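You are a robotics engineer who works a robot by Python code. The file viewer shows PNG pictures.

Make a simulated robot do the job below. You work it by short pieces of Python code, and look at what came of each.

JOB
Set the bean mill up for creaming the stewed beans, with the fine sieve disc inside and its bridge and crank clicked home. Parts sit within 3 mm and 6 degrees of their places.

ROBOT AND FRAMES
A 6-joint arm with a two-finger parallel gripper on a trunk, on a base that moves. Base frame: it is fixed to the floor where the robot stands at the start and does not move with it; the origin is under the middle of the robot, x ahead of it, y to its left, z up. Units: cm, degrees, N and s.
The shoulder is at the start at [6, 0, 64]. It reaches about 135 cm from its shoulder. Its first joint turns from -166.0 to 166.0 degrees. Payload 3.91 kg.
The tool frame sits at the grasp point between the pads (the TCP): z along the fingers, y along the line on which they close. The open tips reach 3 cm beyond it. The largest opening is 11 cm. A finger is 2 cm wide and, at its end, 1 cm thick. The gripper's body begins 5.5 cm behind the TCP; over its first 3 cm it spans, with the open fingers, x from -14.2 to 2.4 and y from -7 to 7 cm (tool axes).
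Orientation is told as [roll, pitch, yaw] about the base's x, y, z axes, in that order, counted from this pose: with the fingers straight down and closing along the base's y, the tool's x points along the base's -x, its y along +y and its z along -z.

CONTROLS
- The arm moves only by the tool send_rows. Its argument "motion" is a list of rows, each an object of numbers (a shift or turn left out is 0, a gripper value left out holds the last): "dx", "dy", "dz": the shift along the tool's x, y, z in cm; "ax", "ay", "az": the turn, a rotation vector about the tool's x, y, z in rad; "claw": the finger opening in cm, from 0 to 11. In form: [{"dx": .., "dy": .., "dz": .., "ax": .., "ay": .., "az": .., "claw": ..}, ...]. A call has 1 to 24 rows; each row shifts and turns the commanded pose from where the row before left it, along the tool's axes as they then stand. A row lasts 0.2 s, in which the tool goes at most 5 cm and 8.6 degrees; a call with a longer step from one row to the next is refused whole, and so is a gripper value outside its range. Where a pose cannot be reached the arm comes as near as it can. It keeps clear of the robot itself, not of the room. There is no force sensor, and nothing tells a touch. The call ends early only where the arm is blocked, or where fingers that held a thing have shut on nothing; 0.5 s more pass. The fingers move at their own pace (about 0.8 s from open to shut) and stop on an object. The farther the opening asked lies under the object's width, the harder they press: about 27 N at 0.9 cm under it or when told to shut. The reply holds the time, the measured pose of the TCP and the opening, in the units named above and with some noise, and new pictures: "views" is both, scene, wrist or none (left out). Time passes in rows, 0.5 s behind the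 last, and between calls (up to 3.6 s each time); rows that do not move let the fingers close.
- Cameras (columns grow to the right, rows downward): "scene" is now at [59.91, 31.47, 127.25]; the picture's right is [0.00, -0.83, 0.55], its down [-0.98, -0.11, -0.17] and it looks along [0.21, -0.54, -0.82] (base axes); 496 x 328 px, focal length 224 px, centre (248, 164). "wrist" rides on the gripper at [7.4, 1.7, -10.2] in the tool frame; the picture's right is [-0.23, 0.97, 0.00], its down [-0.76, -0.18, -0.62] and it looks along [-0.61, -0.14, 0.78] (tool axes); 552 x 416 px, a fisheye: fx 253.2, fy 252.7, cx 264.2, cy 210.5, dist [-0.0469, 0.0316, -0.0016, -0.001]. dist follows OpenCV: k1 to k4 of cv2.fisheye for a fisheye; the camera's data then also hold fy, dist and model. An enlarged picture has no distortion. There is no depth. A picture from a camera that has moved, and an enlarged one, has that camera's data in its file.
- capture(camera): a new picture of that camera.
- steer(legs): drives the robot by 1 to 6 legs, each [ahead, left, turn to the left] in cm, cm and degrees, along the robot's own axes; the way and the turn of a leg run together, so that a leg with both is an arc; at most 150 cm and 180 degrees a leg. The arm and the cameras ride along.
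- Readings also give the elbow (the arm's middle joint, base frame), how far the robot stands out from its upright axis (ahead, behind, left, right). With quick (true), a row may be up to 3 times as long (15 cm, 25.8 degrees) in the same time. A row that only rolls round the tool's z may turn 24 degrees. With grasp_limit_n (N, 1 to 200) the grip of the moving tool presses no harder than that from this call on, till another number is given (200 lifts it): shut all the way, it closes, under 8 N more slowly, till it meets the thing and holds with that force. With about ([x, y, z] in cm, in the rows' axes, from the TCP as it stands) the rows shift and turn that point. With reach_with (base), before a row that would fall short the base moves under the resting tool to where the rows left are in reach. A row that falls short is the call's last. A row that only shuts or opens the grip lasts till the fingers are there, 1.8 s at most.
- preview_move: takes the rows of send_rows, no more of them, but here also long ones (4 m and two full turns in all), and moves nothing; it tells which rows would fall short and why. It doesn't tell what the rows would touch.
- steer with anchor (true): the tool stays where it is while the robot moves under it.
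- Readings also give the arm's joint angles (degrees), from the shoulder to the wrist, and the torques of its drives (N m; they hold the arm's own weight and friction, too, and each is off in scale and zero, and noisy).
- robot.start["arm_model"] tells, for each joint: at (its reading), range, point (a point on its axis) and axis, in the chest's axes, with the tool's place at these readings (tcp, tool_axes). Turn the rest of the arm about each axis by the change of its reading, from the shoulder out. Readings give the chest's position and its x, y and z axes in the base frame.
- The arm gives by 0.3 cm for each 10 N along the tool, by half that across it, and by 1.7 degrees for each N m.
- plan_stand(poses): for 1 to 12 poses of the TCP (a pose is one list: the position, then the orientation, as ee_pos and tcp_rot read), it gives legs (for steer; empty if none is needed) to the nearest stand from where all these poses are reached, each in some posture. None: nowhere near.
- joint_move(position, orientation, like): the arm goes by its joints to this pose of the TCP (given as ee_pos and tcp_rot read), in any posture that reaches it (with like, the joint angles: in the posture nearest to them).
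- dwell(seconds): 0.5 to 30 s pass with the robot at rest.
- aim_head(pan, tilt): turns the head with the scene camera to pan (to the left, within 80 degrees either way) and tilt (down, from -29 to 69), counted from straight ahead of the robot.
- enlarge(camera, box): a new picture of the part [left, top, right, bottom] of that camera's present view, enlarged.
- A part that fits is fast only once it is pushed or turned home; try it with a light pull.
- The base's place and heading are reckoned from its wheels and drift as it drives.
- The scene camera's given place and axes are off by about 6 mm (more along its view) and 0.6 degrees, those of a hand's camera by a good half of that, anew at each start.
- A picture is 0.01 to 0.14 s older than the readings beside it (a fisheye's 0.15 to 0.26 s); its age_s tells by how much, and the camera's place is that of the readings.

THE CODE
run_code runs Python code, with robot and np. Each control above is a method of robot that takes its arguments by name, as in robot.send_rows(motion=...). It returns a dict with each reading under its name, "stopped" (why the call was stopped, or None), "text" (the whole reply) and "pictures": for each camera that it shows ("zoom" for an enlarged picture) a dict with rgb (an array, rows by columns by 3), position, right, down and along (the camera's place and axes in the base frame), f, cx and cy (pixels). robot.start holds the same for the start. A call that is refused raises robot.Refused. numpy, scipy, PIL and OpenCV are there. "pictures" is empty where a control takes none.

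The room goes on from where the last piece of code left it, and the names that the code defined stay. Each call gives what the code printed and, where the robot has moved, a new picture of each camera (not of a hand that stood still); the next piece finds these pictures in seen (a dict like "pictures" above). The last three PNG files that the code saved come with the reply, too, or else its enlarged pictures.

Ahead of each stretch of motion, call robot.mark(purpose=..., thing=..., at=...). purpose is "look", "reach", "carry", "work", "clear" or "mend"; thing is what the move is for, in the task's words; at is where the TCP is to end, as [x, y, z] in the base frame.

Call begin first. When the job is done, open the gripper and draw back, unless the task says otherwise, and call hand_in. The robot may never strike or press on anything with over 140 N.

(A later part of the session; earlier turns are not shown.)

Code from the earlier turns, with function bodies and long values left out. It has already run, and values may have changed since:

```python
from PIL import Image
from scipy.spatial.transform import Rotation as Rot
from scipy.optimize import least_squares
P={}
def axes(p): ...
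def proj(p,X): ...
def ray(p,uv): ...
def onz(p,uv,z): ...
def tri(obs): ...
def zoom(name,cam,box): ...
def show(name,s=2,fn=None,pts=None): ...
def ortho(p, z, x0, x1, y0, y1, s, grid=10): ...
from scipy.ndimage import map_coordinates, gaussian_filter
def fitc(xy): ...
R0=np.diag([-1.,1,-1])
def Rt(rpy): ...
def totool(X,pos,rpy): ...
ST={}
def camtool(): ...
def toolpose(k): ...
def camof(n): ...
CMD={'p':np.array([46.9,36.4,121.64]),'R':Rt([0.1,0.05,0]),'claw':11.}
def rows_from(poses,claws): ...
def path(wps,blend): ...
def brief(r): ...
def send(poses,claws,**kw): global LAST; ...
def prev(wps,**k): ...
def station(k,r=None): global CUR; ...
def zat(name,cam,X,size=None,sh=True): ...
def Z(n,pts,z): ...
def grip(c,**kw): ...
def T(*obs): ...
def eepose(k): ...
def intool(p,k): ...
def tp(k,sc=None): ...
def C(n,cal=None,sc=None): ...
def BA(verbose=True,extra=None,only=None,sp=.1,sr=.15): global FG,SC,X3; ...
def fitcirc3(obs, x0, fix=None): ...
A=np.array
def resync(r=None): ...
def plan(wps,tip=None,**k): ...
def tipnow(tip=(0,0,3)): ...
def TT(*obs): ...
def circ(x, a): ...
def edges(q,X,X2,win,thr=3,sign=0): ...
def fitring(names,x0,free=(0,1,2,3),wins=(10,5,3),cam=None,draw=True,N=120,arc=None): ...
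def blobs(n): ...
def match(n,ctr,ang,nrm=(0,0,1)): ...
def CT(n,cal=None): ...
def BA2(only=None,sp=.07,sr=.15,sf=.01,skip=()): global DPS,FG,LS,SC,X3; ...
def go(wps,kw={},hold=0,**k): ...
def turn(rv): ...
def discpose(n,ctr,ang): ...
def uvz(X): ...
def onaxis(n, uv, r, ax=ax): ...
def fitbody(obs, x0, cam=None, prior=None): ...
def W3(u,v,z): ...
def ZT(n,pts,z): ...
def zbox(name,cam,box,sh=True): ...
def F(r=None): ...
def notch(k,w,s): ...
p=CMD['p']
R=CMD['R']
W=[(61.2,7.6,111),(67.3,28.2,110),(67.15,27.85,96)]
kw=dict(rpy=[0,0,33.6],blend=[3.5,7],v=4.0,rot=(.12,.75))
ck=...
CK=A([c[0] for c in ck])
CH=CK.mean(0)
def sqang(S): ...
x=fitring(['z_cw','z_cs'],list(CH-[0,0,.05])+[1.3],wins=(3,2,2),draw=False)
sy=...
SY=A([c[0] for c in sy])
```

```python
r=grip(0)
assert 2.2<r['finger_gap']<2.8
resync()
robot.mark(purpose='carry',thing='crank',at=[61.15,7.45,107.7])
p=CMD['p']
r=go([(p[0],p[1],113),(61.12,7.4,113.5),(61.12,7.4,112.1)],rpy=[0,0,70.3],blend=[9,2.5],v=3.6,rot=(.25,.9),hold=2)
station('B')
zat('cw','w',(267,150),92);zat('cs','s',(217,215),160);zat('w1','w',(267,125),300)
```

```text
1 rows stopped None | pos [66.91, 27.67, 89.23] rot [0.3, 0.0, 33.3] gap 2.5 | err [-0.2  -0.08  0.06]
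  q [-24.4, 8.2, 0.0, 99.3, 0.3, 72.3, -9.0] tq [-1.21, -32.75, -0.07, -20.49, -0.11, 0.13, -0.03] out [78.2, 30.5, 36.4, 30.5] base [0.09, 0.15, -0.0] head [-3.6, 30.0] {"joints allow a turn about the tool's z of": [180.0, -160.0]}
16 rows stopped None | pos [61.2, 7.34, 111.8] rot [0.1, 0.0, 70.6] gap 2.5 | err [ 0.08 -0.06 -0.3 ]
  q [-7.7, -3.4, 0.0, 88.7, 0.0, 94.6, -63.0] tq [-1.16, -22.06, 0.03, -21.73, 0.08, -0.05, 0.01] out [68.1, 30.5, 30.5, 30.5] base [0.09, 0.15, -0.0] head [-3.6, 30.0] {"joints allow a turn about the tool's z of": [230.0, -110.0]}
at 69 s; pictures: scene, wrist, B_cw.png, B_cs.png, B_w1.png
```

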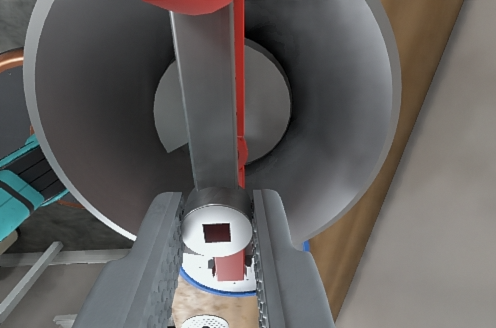

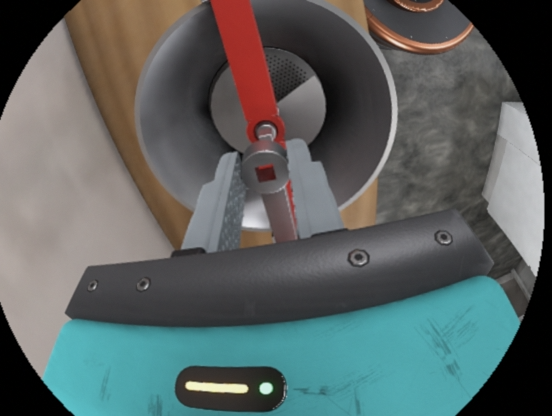

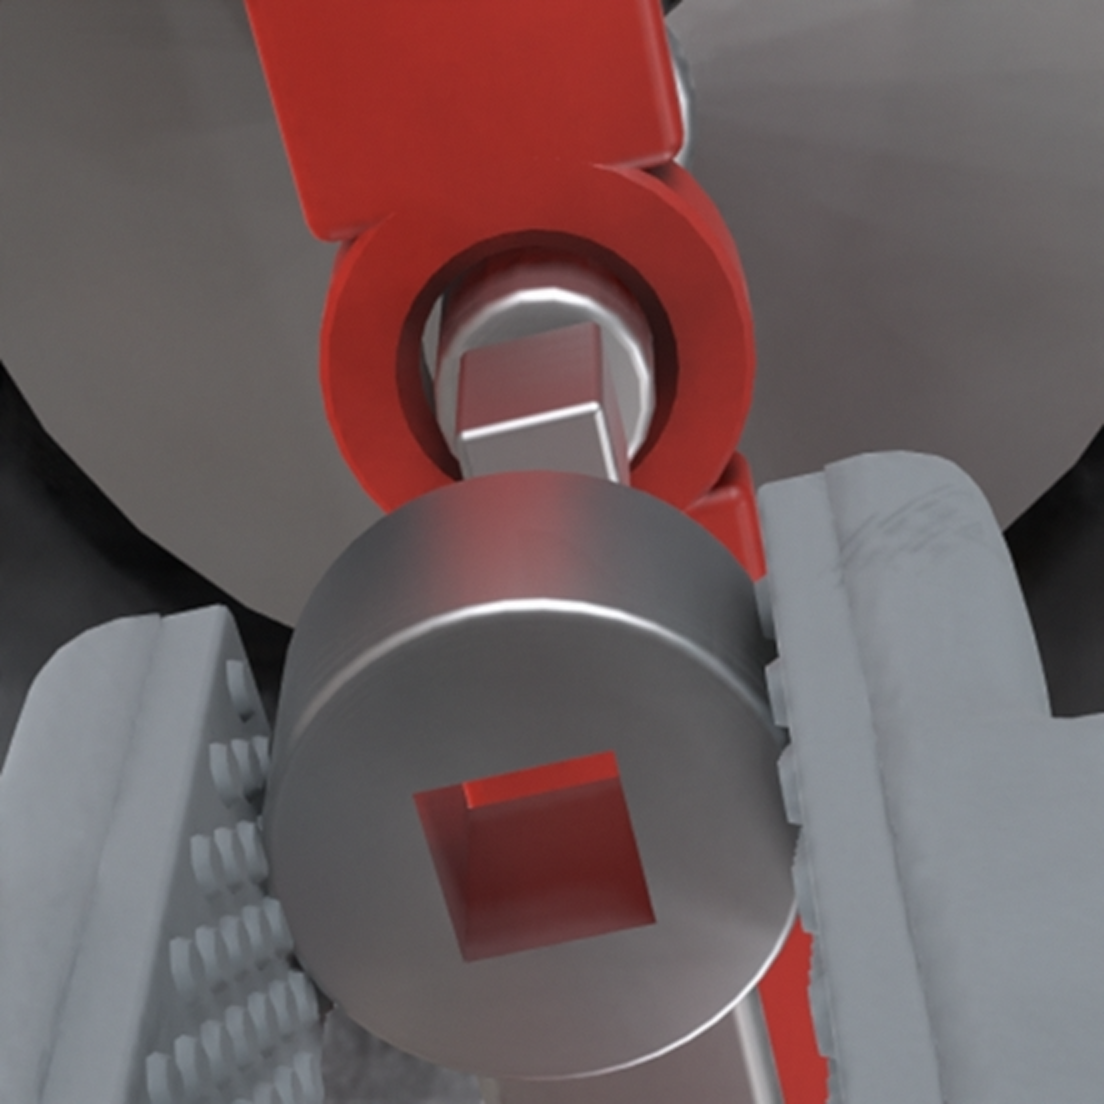

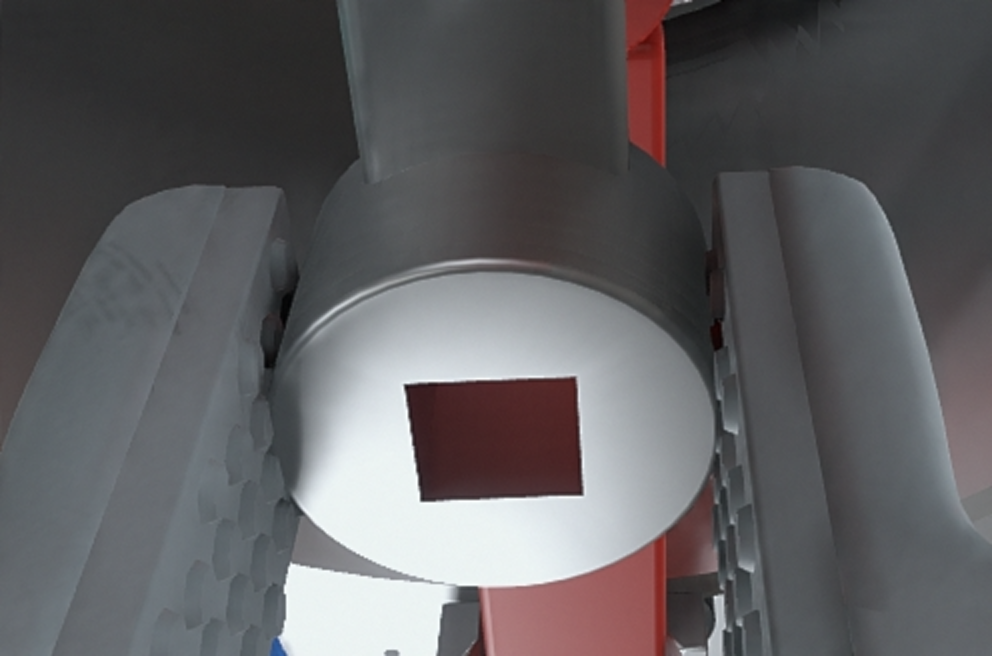

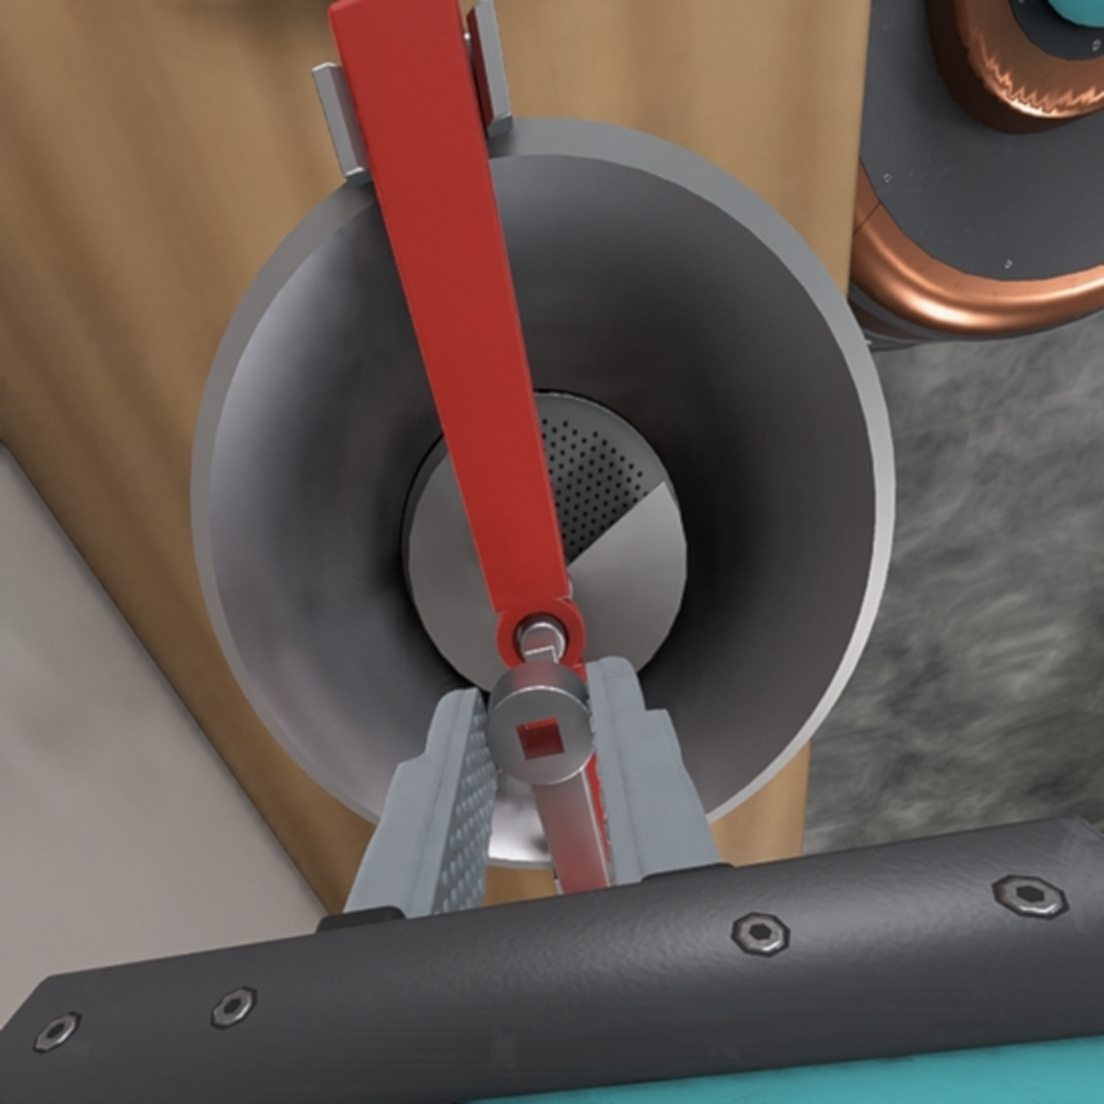

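```python
ck=[TT(('B_cw',413,795),('B_cs',584,495)),TT(('B_cw',613,751),('B_cs',421,502)),TT(('B_cw',656,922),('B_cs',403,385)),TT(('B_cw',464,963),('B_cs',577,376))]
KT=A([c[0] for c in ck]);print(ck,KT.mean(0),np.linalg.norm(KT-np.roll(KT,1,0),axis=1),sqang(KT))
ca=[TT(('A_cw',466,501),('A_cs',575,399)),TT(('A_cw',637,464),('A_cs',444,405)),TT(('A_cw',671,611),('A_cs',433,311)),TT(('A_cw',508,645),('A_cs',571,305))]
KA=A([c[0] for c in ca]);print('before lift',KA.mean(0),sqang(KA))
print('knob edge ray before/after',ZT('A_s',[(400,26)],0),ZT('B_s',[(385,30)],0))
print('arm',ZT('B_s',[(338,24),(466,10),(393,375),(476,372)],2.85))
zat('dw','w',(285,75),92,False)
TR={}
def gather(k):
    b,L=match(k+'_dw',A([61.1,7.45,95.4]),-8);out=[('lat',k+'_dw',b,L)]
    a=np.linspace(0,2*np.pi,240,endpoint=False)
    for n in [k+'_w1',k+'_s']:
        q=C(n);x=A([61.08,7.42,103.0,10.8,0,0])
        # joint coarse alignment of both rim edges
        g=gaussian_filter(q['rgb'].astype(float),(1,1,0));G=np.sqrt(sum(np.gradient(g[...,c])[0]**2+np.gradient(g[...,c])[1]**2 for c in range(3)));best=None
        for dx in np.arange(-.25,.26,.05):
            for dy in np.arange(-.25,.26,.05):
                for dz in np.arange(-.25,.26,.05):
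                    uv=np.r_[proj(q,circ(x+[dx,dy,dz,0,0,0],a)),proj(q,circ(x+[dx,dy,dz,-.51,0,0],a))]-.5
                    sc=np.sqrt(map_coordinates(G,[uv[:,1],uv[:,0]],order=1)).sum()
                    if best is None or sc>best[0]: best=(sc,x+[dx,dy,dz,0,0,0])
        for lab,dr in [('ro',0),('ri',-.51)]:
            xx=best[1]+[0,0,0,dr,0,0];E=edges(q,circ(xx,a),circ(xx,a+.002),1.5,thr=5);out.append((lab,n,A([e[1] for e in E]),None))
    TR[k]=out
def track(pts):
    ks=list(TR);Q={o[1]:CT(o[1]) for k in ks for o in TR[k]};D={(k,i):ray(Q[o[1]],o[2]) for k in ks for i,o in enumerate(TR[k])}
    def f(x):
        ro,ri=x[:2];dc=x[2:5];out=[]
        for j,k in enumerate(ks):
            g=x[12+6*j:18+6*j];t,R=eepose(k);R=turn(g[3:])@R;t=t+g[:3]
            for i,(lab,n,b,L) in enumerate(TR[k]):
                o=t+R@Q[n]['position'];d=D[k,i]@R.T;fp=Q[n]['f']
                if lab=='lat':
                    E=L*LS@turn([0,0,x[5]]).T+dc-o;E/=np.linalg.norm(E,axis=1)[:,None];out.append(((E-d)*fp/.4).ravel())
                else:
                    s=(103-o[2])/d[:,2];X=o+d*s[:,None];out.append((np.linalg.norm(X[:,:2]-[61.08,7.42],axis=1)-(ro if lab=='ro' else ri))/(.015 if camof(n)=='w' else .06))
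            out+= [g[:3]/.15,g[3:]/.15]
        for (sx,sy,n,u,v) in pts:
            j=ks.index(ST[n]);g=x[12+6*j:18+6*j];t,R=eepose(ST[n]);R=turn(g[3:])@R;t=t+g[:3];q=CT(n)
            e=x[6:9]+turn([0,0,x[9]])@A([sx*x[10],sy*x[10],0])-t-R@q['position'];d=R@ray(q,(u/2,v/2))[0];out.append((e-d*(e@d))/(.01 if camof(n)=='w' else .03))
        out.append([x[11]]);return np.concatenate(out)
    s=least_squares(f,np.r_[10.8,10.29,61.1,7.45,95.4,-8,61.1,7.45,105.7,70.2,.44,0,np.zeros(6*len(ks))],loss='cauchy',max_nfev=40)
    print('model',s.x[:11].round(3).tolist(),'med',np.median(abs(s.fun)))
    res={}
    for j,k in enumerate(ks):
        g=s.x[12+6*j:18+6*j];t,R=eepose(k);R=turn(g[3:])@R;t=t+g[:3];res[k]=(t,R)
        print(k,g,'shaft top in tool',(R.T@(s.x[6:9]-t)).round(3).tolist(),'rpy',Rot.from_matrix(R@R0).as_euler('xyz',degrees=True))
    return s.x,res
for k in 'yB': gather(k)
SP=[(-1,-1,'y_bw',446,741),(-1,1,'y_bw',597,717),(1,1,'y_bw',627,843),(1,-1,'y_bw',483,868),(-1,-1,'y_bs',540,558),(-1,1,'y_bs',413,566),(1,1,'y_bs',401,487),(1,-1,'y_bs',537,484),(-1,-1,'B_cw',456,433),(-1,1,'B_cw',600,402)]
xm,res=track(SP)
ST_=KT.mean(0)+[0,0,1.45]
t,R=res['B'];print('socket mouth',t+R@ST_,'shaft',xm[6:9],'yaw',sqang(KT@R.T))
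```

```text
[(array([ 0.4 , -0.5 ,  1.79]), [0.03, 0.03]), (array([0.41, 0.46, 1.79]), [0.03, 0.03]), (array([-0.53,  0.47,  1.79]), [0.03, 0.03]), (array([-0.55, -0.49,  1.79]), [0.03, 0.03])] [-0.07 -0.02  1.79] [0.95 0.95 0.94 0.96] (np.float64(179.44684014021706), np.float64(-0.9546408495564975))
before lift [-0.02 -0.04  1.92] (np.float64(-179.82555663481136), np.float64(-0.8490842585339209))
knob edge ray before/after [[-6.43 -0.29  0.  ]] [[-6.4  -0.18  0.  ]]
arm [[-6.62  0.8   2.85]
 [-6.79 -0.77  2.85]
 [-1.31  0.69  2.85]
 [-1.33 -0.82  2.85]]
y_dw 78 75 [-0.5  -0.15 -0.1 ] 0.0037
B_dw 69 69 [-0.5  -0.15 -0.  ] 0.0031
model [10.74, 10.226, 61.081, 7.489, 95.299, -8.099, 61.066, 7.468, 105.613, 70.12, 0.437] med 0.2892708418620683
y [-0.15 -0.02 -0.12 -0.15  0.18  0.05] shaft top in tool [0.027, 0.045, -0.36] rpy [ 0.02  0.19 71.25]
B [-0.08  0.07 -0.13 -0.12  0.3  -0.05] shaft top in tool [-0.061, 0.038, 6.061] rpy [ 0.34  0.22 70.55]
socket mouth [ 61.14   7.46 108.43] shaft [ 61.07   7.47 105.61] yaw (np.float64(71.10303551659531), np.float64(71.50356408346386))
at 69 s; pictures: 226_zoom.png
```

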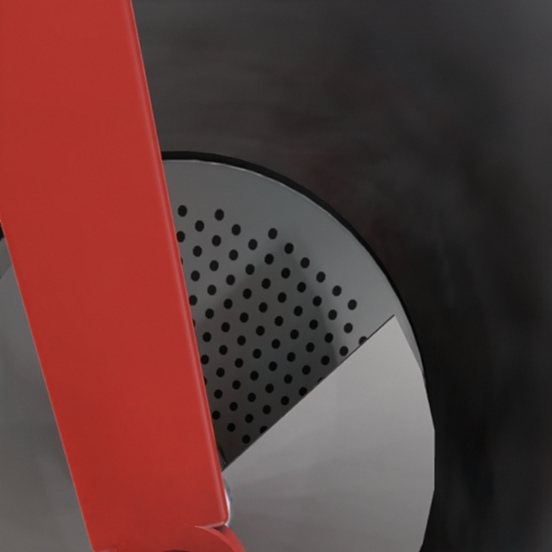

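```python
resync()
r=go([CMD['p']+[-.09,0,-2.5]],R=turn([0,0,-1.0])@CMD['R'],v=.7,hold=2)
def meas(k,sh=True):
    global xm,res
    station(k)
    zat('dw','w',(290,80),92,False);zat('w1','w',(267,125),300,False);zat('cw','w',(267,150),92,sh);zat('cs','s',(217,215),160,sh)
    gather(k);xm,res=track(SP);t,R=res[k];m=t+R@ST_
    print('socket mouth',m,'shaft',xm[6:9],'diff',(xm[6:9]-m).round(3).tolist(),'yaw',sqang(KT@R.T),F())
meas('C')
```

```text
8 rows stopped None | pos [61.18, 7.39, 109.48] rot [0.1, -0.2, 69.5] gap 2.5 | err [0.07 0.05 0.18]
  q [-7.4, -3.7, 0.0, 91.4, 0.3, 92.2, -62.2] tq [-0.31, -21.37, 0.17, -21.36, 0.17, -0.18, -0.05] out [68.4, 30.5, 30.5, 30.5] base [0.09, 0.15, -0.0] head [-3.6, 30.0] {"joints allow a turn about the tool's z of": [230.0, -110.0]}
C_dw 72 71 [ 0.5 -0.  -0.1] 0.0035
model [10.736, 10.221, 61.081, 7.489, 95.294, -8.117, 61.068, 7.473, 105.608, 70.146, 0.438] med 0.3002057057252502
y [-0.15 -0.02 -0.12 -0.18  0.18  0.03] shaft top in tool [0.028, 0.044, -0.359] rpy [ 0.02  0.23 71.23]
B [-0.07  0.07 -0.13 -0.15  0.31 -0.07] shaft top in tool [-0.062, 0.04, 6.06] rpy [ 0.35  0.24 70.53]
C [ 0.03 -0.04 -0.01  0.03  0.38  0.03] shaft top in tool [-0.06, 0.144, 3.868] rpy [ 0.46 -0.1  69.53]
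socket mouth [ 61.23   7.42 106.23] shaft [ 61.07   7.47 105.61] diff [-0.157, 0.051, -0.625] yaw (np.float64(70.08012343481694), np.float64(70.48210310837973)) (0.4, 0.1)
at 71 s; pictures: scene, wrist, C_cw.png, C_cs.png
```

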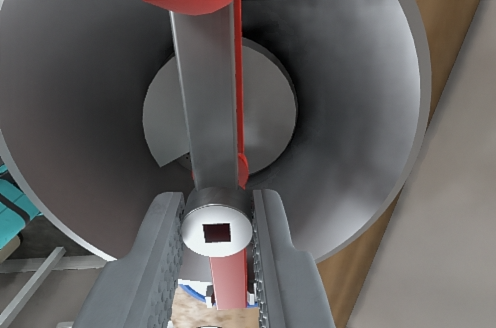

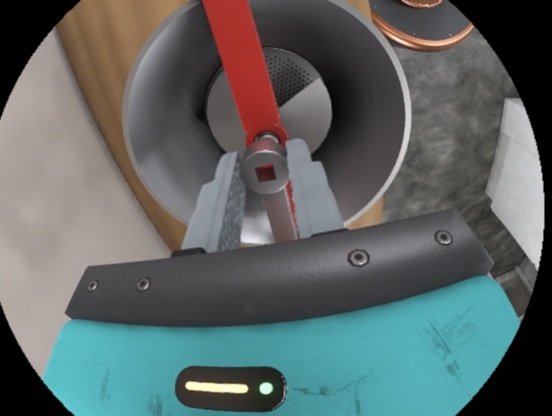

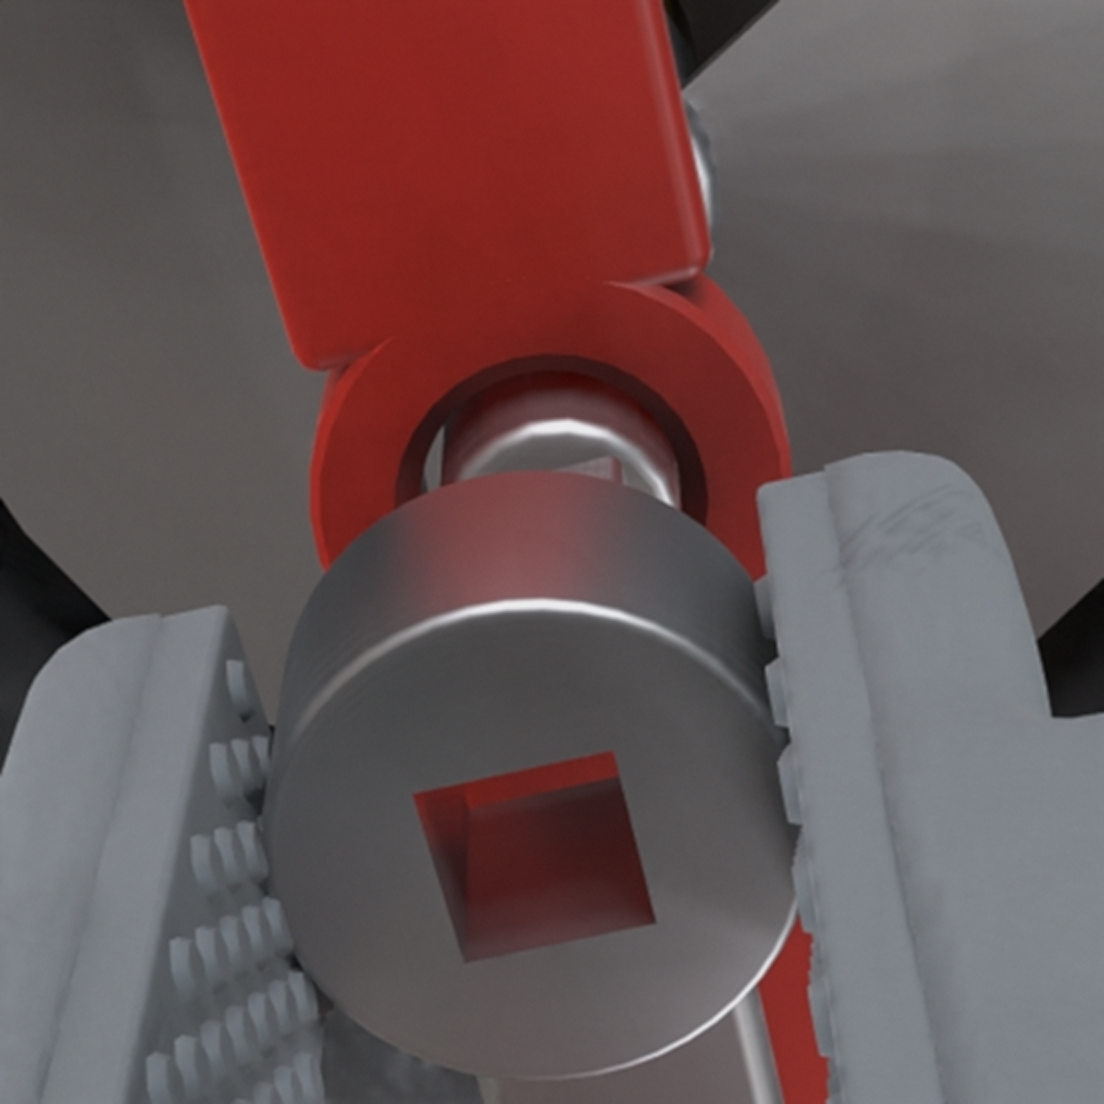

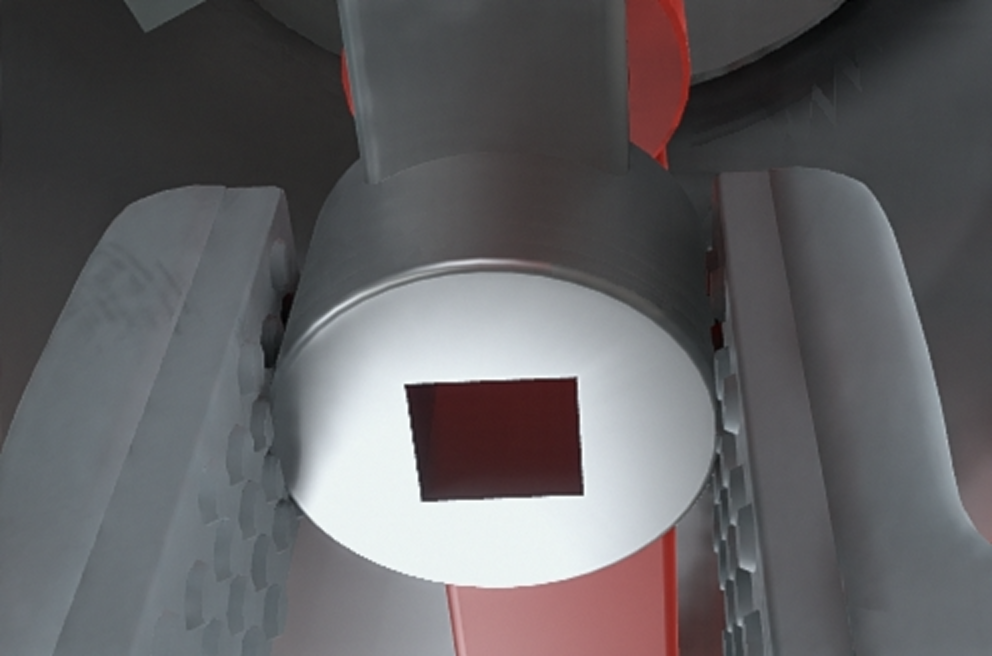

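```python
r=go([CMD['p']+[-.17,.04,-.45]],v=.25,hold=2)
meas('D')
```

```text
5 rows stopped None | pos [61.1, 7.41, 109.09] rot [0.1, -0.1, 69.5] gap 2.5 | err [0.16 0.03 0.24]
  q [-7.5, -3.8, 0.0, 92.0, 0.3, 91.7, -62.1] tq [-0.7, -21.66, -0.13, -21.44, 0.18, -0.08, -0.03] out [68.3, 30.5, 30.5, 30.5] base [0.09, 0.15, -0.0] head [-3.6, 30.0] {"joints allow a turn about the tool's z of": [230.0, -110.0]}
D_dw 73 73 [ 0.   -0.05 -0.05] 0.0042
model [10.732, 10.217, 61.082, 7.491, 95.289, -8.123, 61.07, 7.476, 105.604, 70.119, 0.438] med 0.29441513820446613
y [-0.15 -0.01 -0.13 -0.2   0.19  0.03] shaft top in tool [0.03, 0.043, -0.359] rpy [ 0.01  0.25 71.23]
B [-0.07  0.08 -0.14 -0.15  0.31 -0.09] shaft top in tool [-0.062, 0.04, 6.058] rpy [ 0.35  0.25 70.52]
C [ 0.03 -0.04 -0.01  0.02  0.38  0.02] shaft top in tool [-0.06, 0.144, 3.867] rpy [ 0.47 -0.09 69.52]
D [-0.01 -0.04 -0.12  0.13  0.28  0.02] shaft top in tool [-0.083, 0.027, 3.37] rpy [ 0.41 -0.12 69.52]
socket mouth [ 61.11   7.45 105.73] shaft [ 61.07   7.48 105.6 ] diff [-0.037, 0.028, -0.127] yaw (np.float64(70.07577939826452), np.float64(70.4777959423557)) (-0.1, -0.1)
at 72 s; pictures: scene, wrist, D_cw.png, D_cs.png
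```

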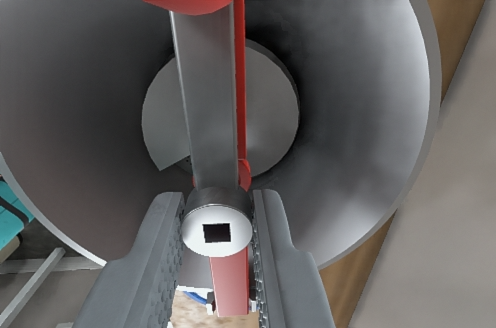

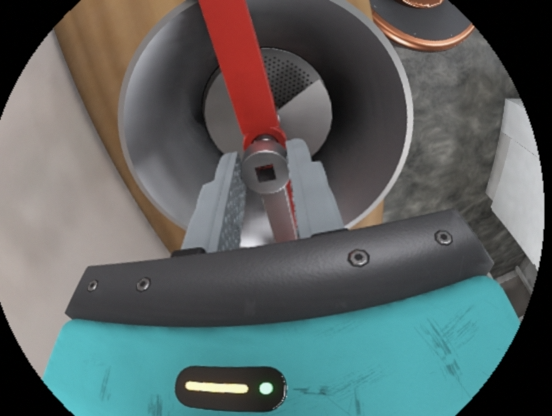

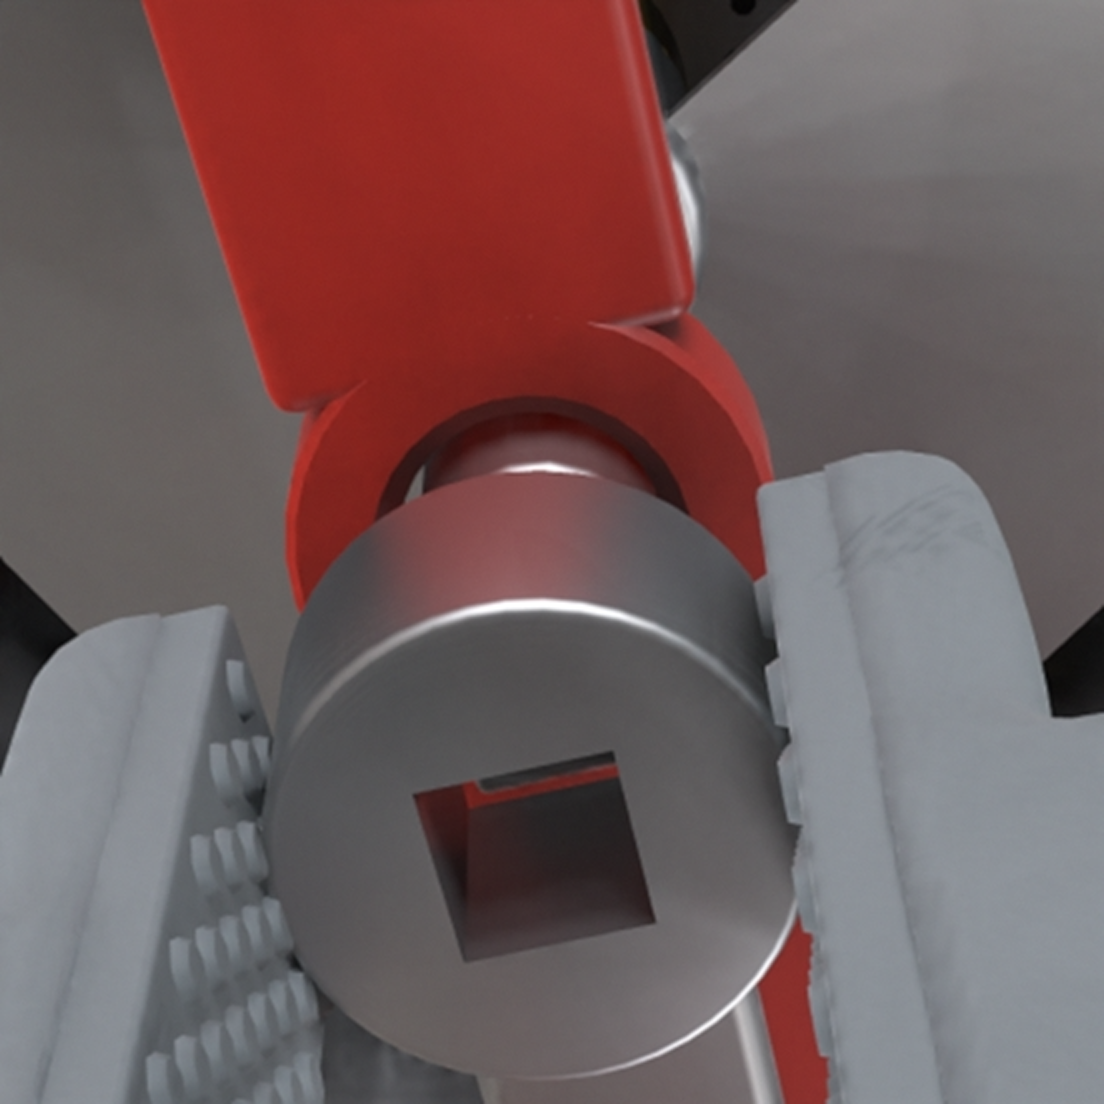

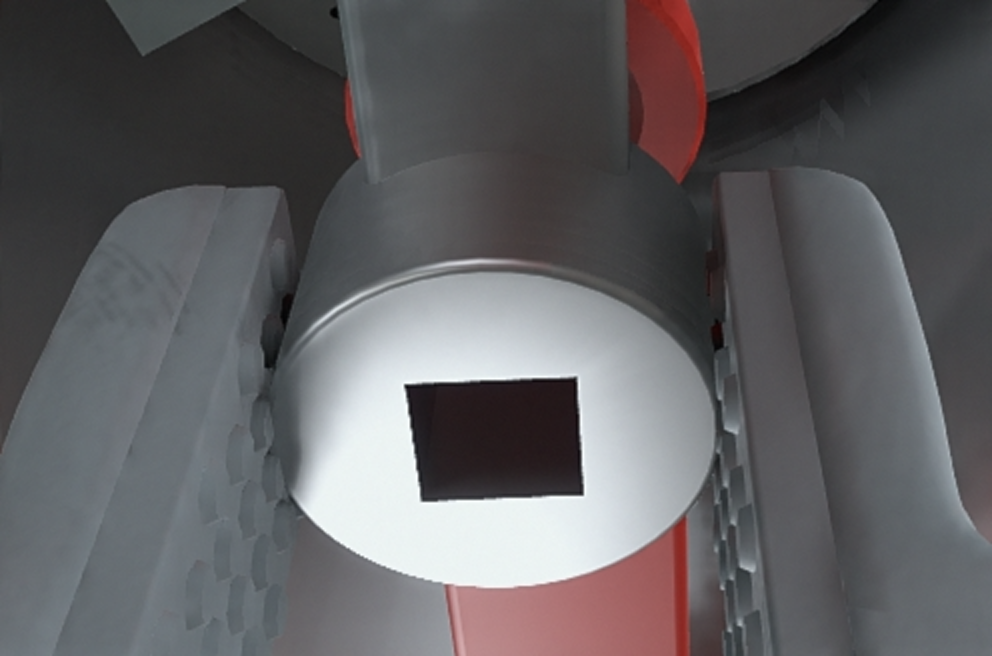

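```python
robot.mark(purpose='work',thing='crank',at=[61.08,7.43,107.5])
r=go([CMD['p']+[-.03,.01,-.15],CMD['p']+[-.05,.02,-.9]],v=.3,blend=.1,hold=2)
meas('E')
```

```text
7 rows stopped None | pos [61.08, 7.41, 108.13] rot [0.0, -0.1, 69.6] gap 2.5 | err [0.19 0.01 0.18]
  q [-7.6, -4.0, 0.0, 93.2, 0.1, 90.6, -62.0] tq [-1.72, -21.29, 0.01, -20.86, 0.38, 0.32, -0.02] out [68.2, 30.5, 30.5, 30.5] base [0.09, 0.15, -0.0] head [-3.6, 30.0] {"joints allow a turn about the tool's z of": [230.0, -110.0]}
E_dw 78 75 [ 0.   -0.1  -0.05] 0.0029
model [10.72, 10.205, 61.087, 7.498, 95.274, -8.094, 61.076, 7.486, 105.591, 70.02, 0.439] med 0.30172959446629716
y [-0.14  0.   -0.14 -0.25  0.2   0.06] shaft top in tool [0.035, 0.042, -0.358] rpy [ 0.01  0.31 71.26]
B [-0.07  0.09 -0.16 -0.18  0.31 -0.08] shaft top in tool [-0.062, 0.037, 6.052] rpy [ 0.33  0.28 70.52]
C [ 0.04 -0.03 -0.03 -0.    0.4   0.04] shaft top in tool [-0.06, 0.145, 3.864] rpy [ 0.47 -0.06 69.54]
D [-0.   -0.02 -0.13  0.1   0.3   0.04] shaft top in tool [-0.082, 0.028, 3.367] rpy [ 0.42 -0.09 69.54]
E [-0.11 -0.06 -0.04  0.19  0.1  -0.07] shaft top in tool [-0.155, -0.062, 2.504] rpy [ 0.16 -0.24 69.53]
socket mouth [ 61.     7.43 104.85] shaft [ 61.08   7.49 105.59] diff [0.073, 0.061, 0.739] yaw (np.float64(70.08025249693503), np.float64(70.48189579332313)) (0.6, 1.0)
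at 74 s; pictures: scene, wrist, E_cw.png, E_cs.png
```

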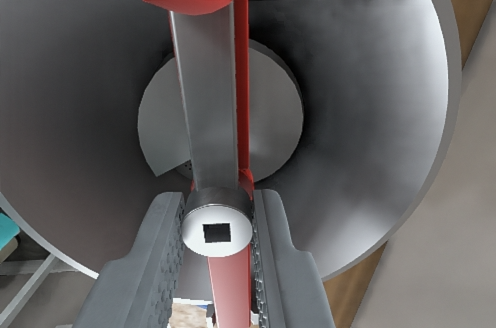

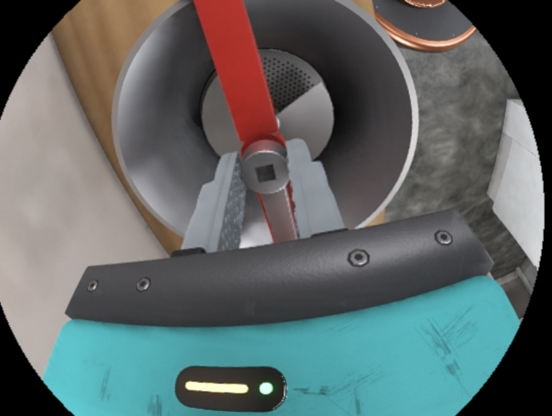

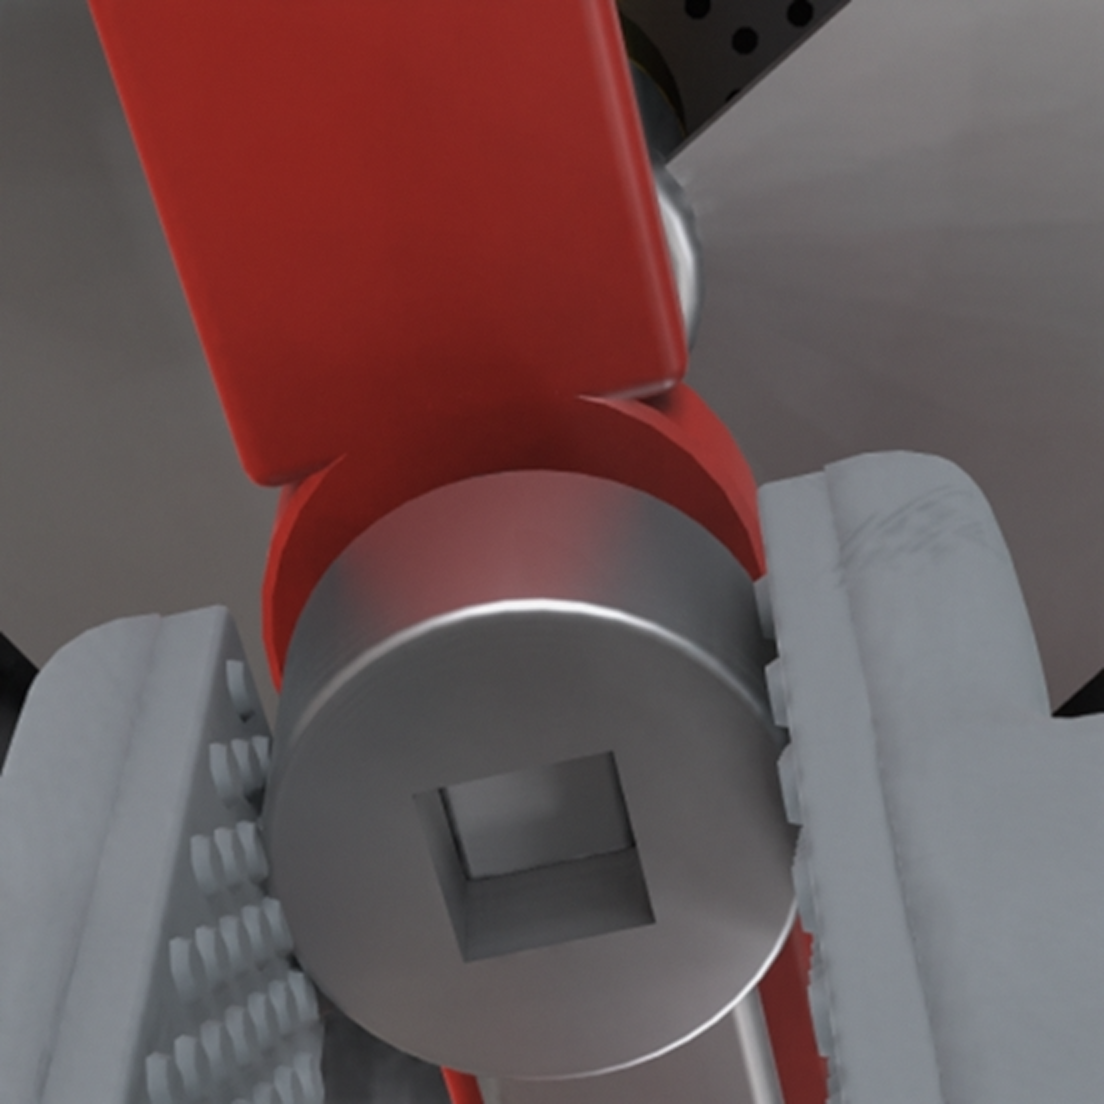

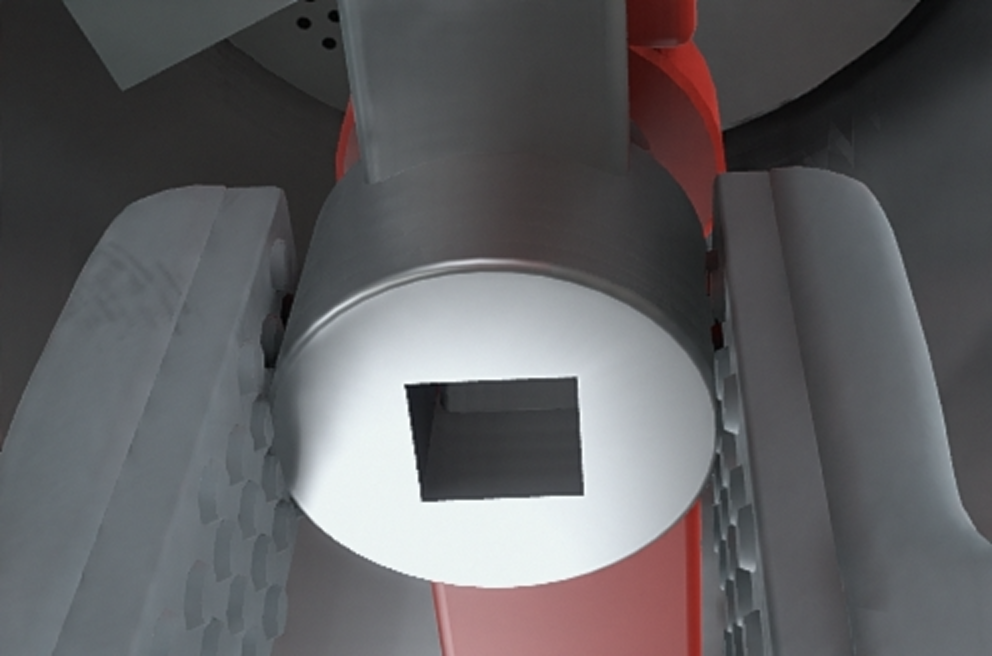

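```python
r=go([CMD['p']+[.05,.03,-1.7]],v=.35,hold=2);print(F())
station('F');zat('cw','w',(267,160),92);zat('cs','s',(217,215),160)
```

```text
9 rows stopped None | pos [61.01, 7.51, 107.33] rot [-0.3, -0.4, 69.6] gap 2.5 | err [0.07 0.08 1.08]
  q [-7.7, -4.1, 0.0, 94.2, 0.1, 89.3, -61.9] tq [-2.55, -11.26, -0.11, -9.42, 0.82, 1.02, -0.03] out [68.1, 30.5, 30.5, 30.5] base [0.09, 0.15, -0.0] head [-3.6, 30.0] {"joints allow a turn about the tool's z of": [230.0, -110.0]}
(18.8, 21.4)
at 76 s; pictures: scene, wrist, F_cw.png, F_cs.png
```

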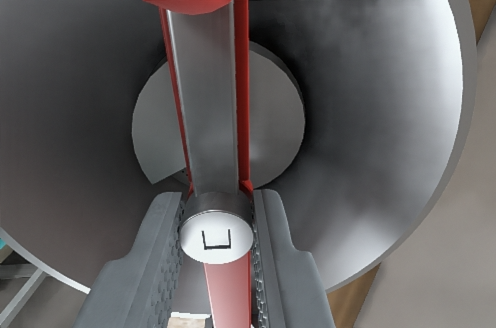

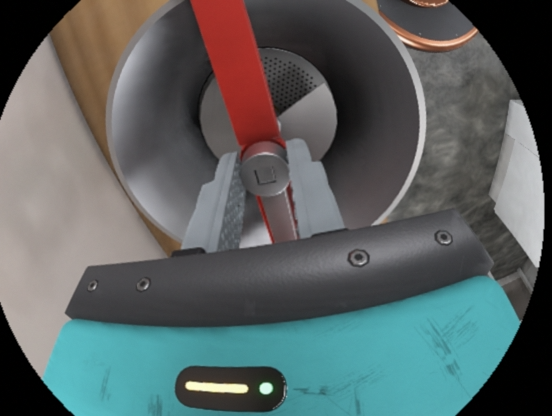

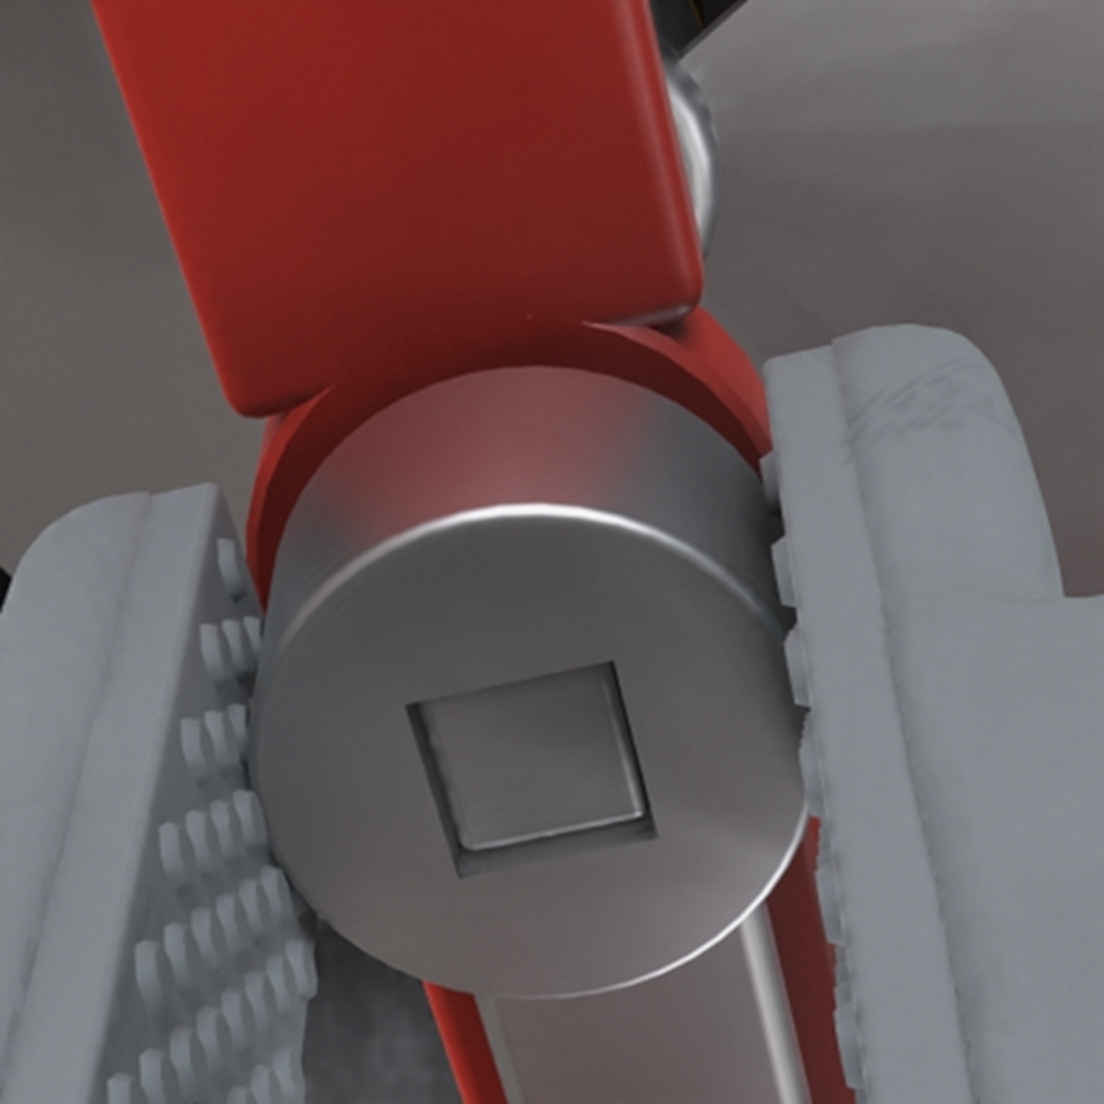

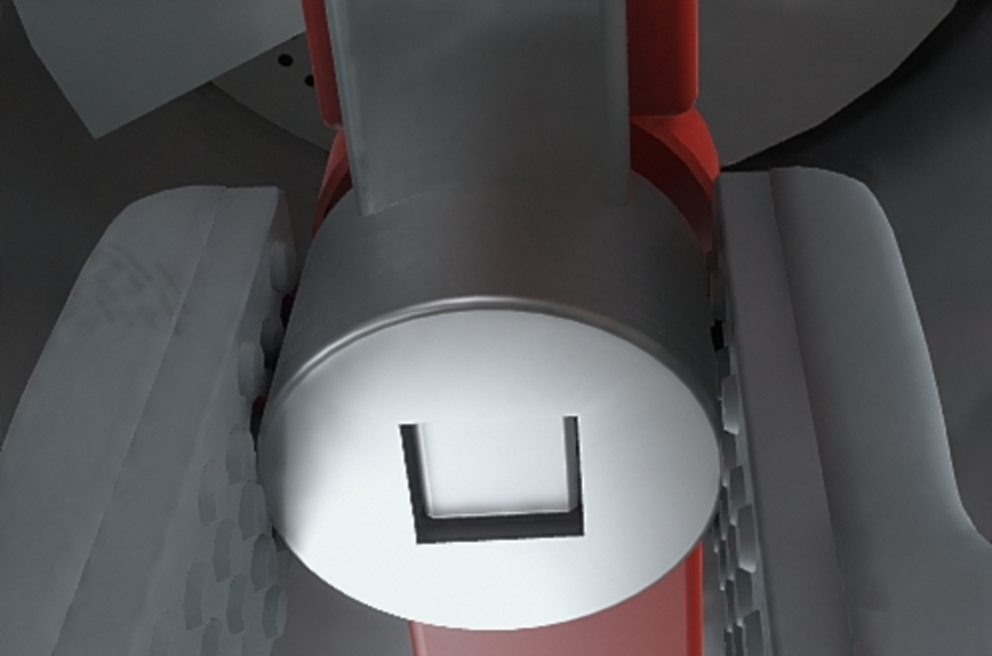

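```python
print('square base',TT(('y_bw',455,628),('y_bw',455,628))[0] if 0 else '',onaxis('y_bw',(593,601),0,SY[1]),onaxis('y_bs',(426,316),0,SY[2]),'top',SY[:,2].mean())
def crk(k,w,s):
    return np.mean([TT((k+'_cw',)+a,(k+'_cs',)+b)[0] for a,b in zip(w,s)],0)
hF=crk('F',[(404,706),(613,661),(657,837),(458,880)],[(585,535),(416,545),(399,425),(578,416)]);print('hub top in tool',hF,'height',onaxis('A_cw',(568,226),1.3,tipnow()*0+tp('A')[0]+tp('A')[1]@KA.mean(0))-(tp('A')[0]+tp('A')[1]@KA.mean(0))[2])
print('shaft far edges',ZT('F_cw',[(556,836)],hF[2]+.15),ZT('F_cs',[(500,515)],hF[2]+.15))
zat('dw','w',(290,90),92,False);zat('w1','w',(267,125),300,False)
r=go([CMD['p']+[0,0,1.3]],v=.45,hold=2);print(F())
station('G');zat('cw','w',(267,160),92);zat('cs','s',(217,215),160);zat('dw','w',(290,90),92,False)
Image.fromarray(np.hstack([P['F_dw']['rgb'],P['G_dw']['rgb']])).save('cmp.png')
```

```text
square base  104.44918338706074 104.38631118014895 top 105.72376228215421
hub top in tool [-0.06 -0.02  1.51] height -1.4442098746852992
shaft far edges [[-0.5   0.01  1.66]] [[ 0.39 -0.05  1.66]]
7 rows stopped None | pos [61.08, 7.36, 107.75] rot [0.0, -0.2, 69.6] gap 2.5 | err [ 0.14 -0.07  0.2 ]
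  q [-7.6, -4.0, 0.0, 93.6, 0.1, 90.2, -62.0] tq [-0.8, -23.01, -0.11, -22.79, 0.31, -0.03, -0.06] out [68.2, 30.5, 30.5, 30.5] base [0.09, 0.15, -0.0] head [-3.6, 30.0] {"joints allow a turn about the tool's z of": [230.0, -110.0]}
(-2.6, -2.5)
at 77 s; pictures: scene, wrist, G_cw.png, G_cs.png, cmp.png
```

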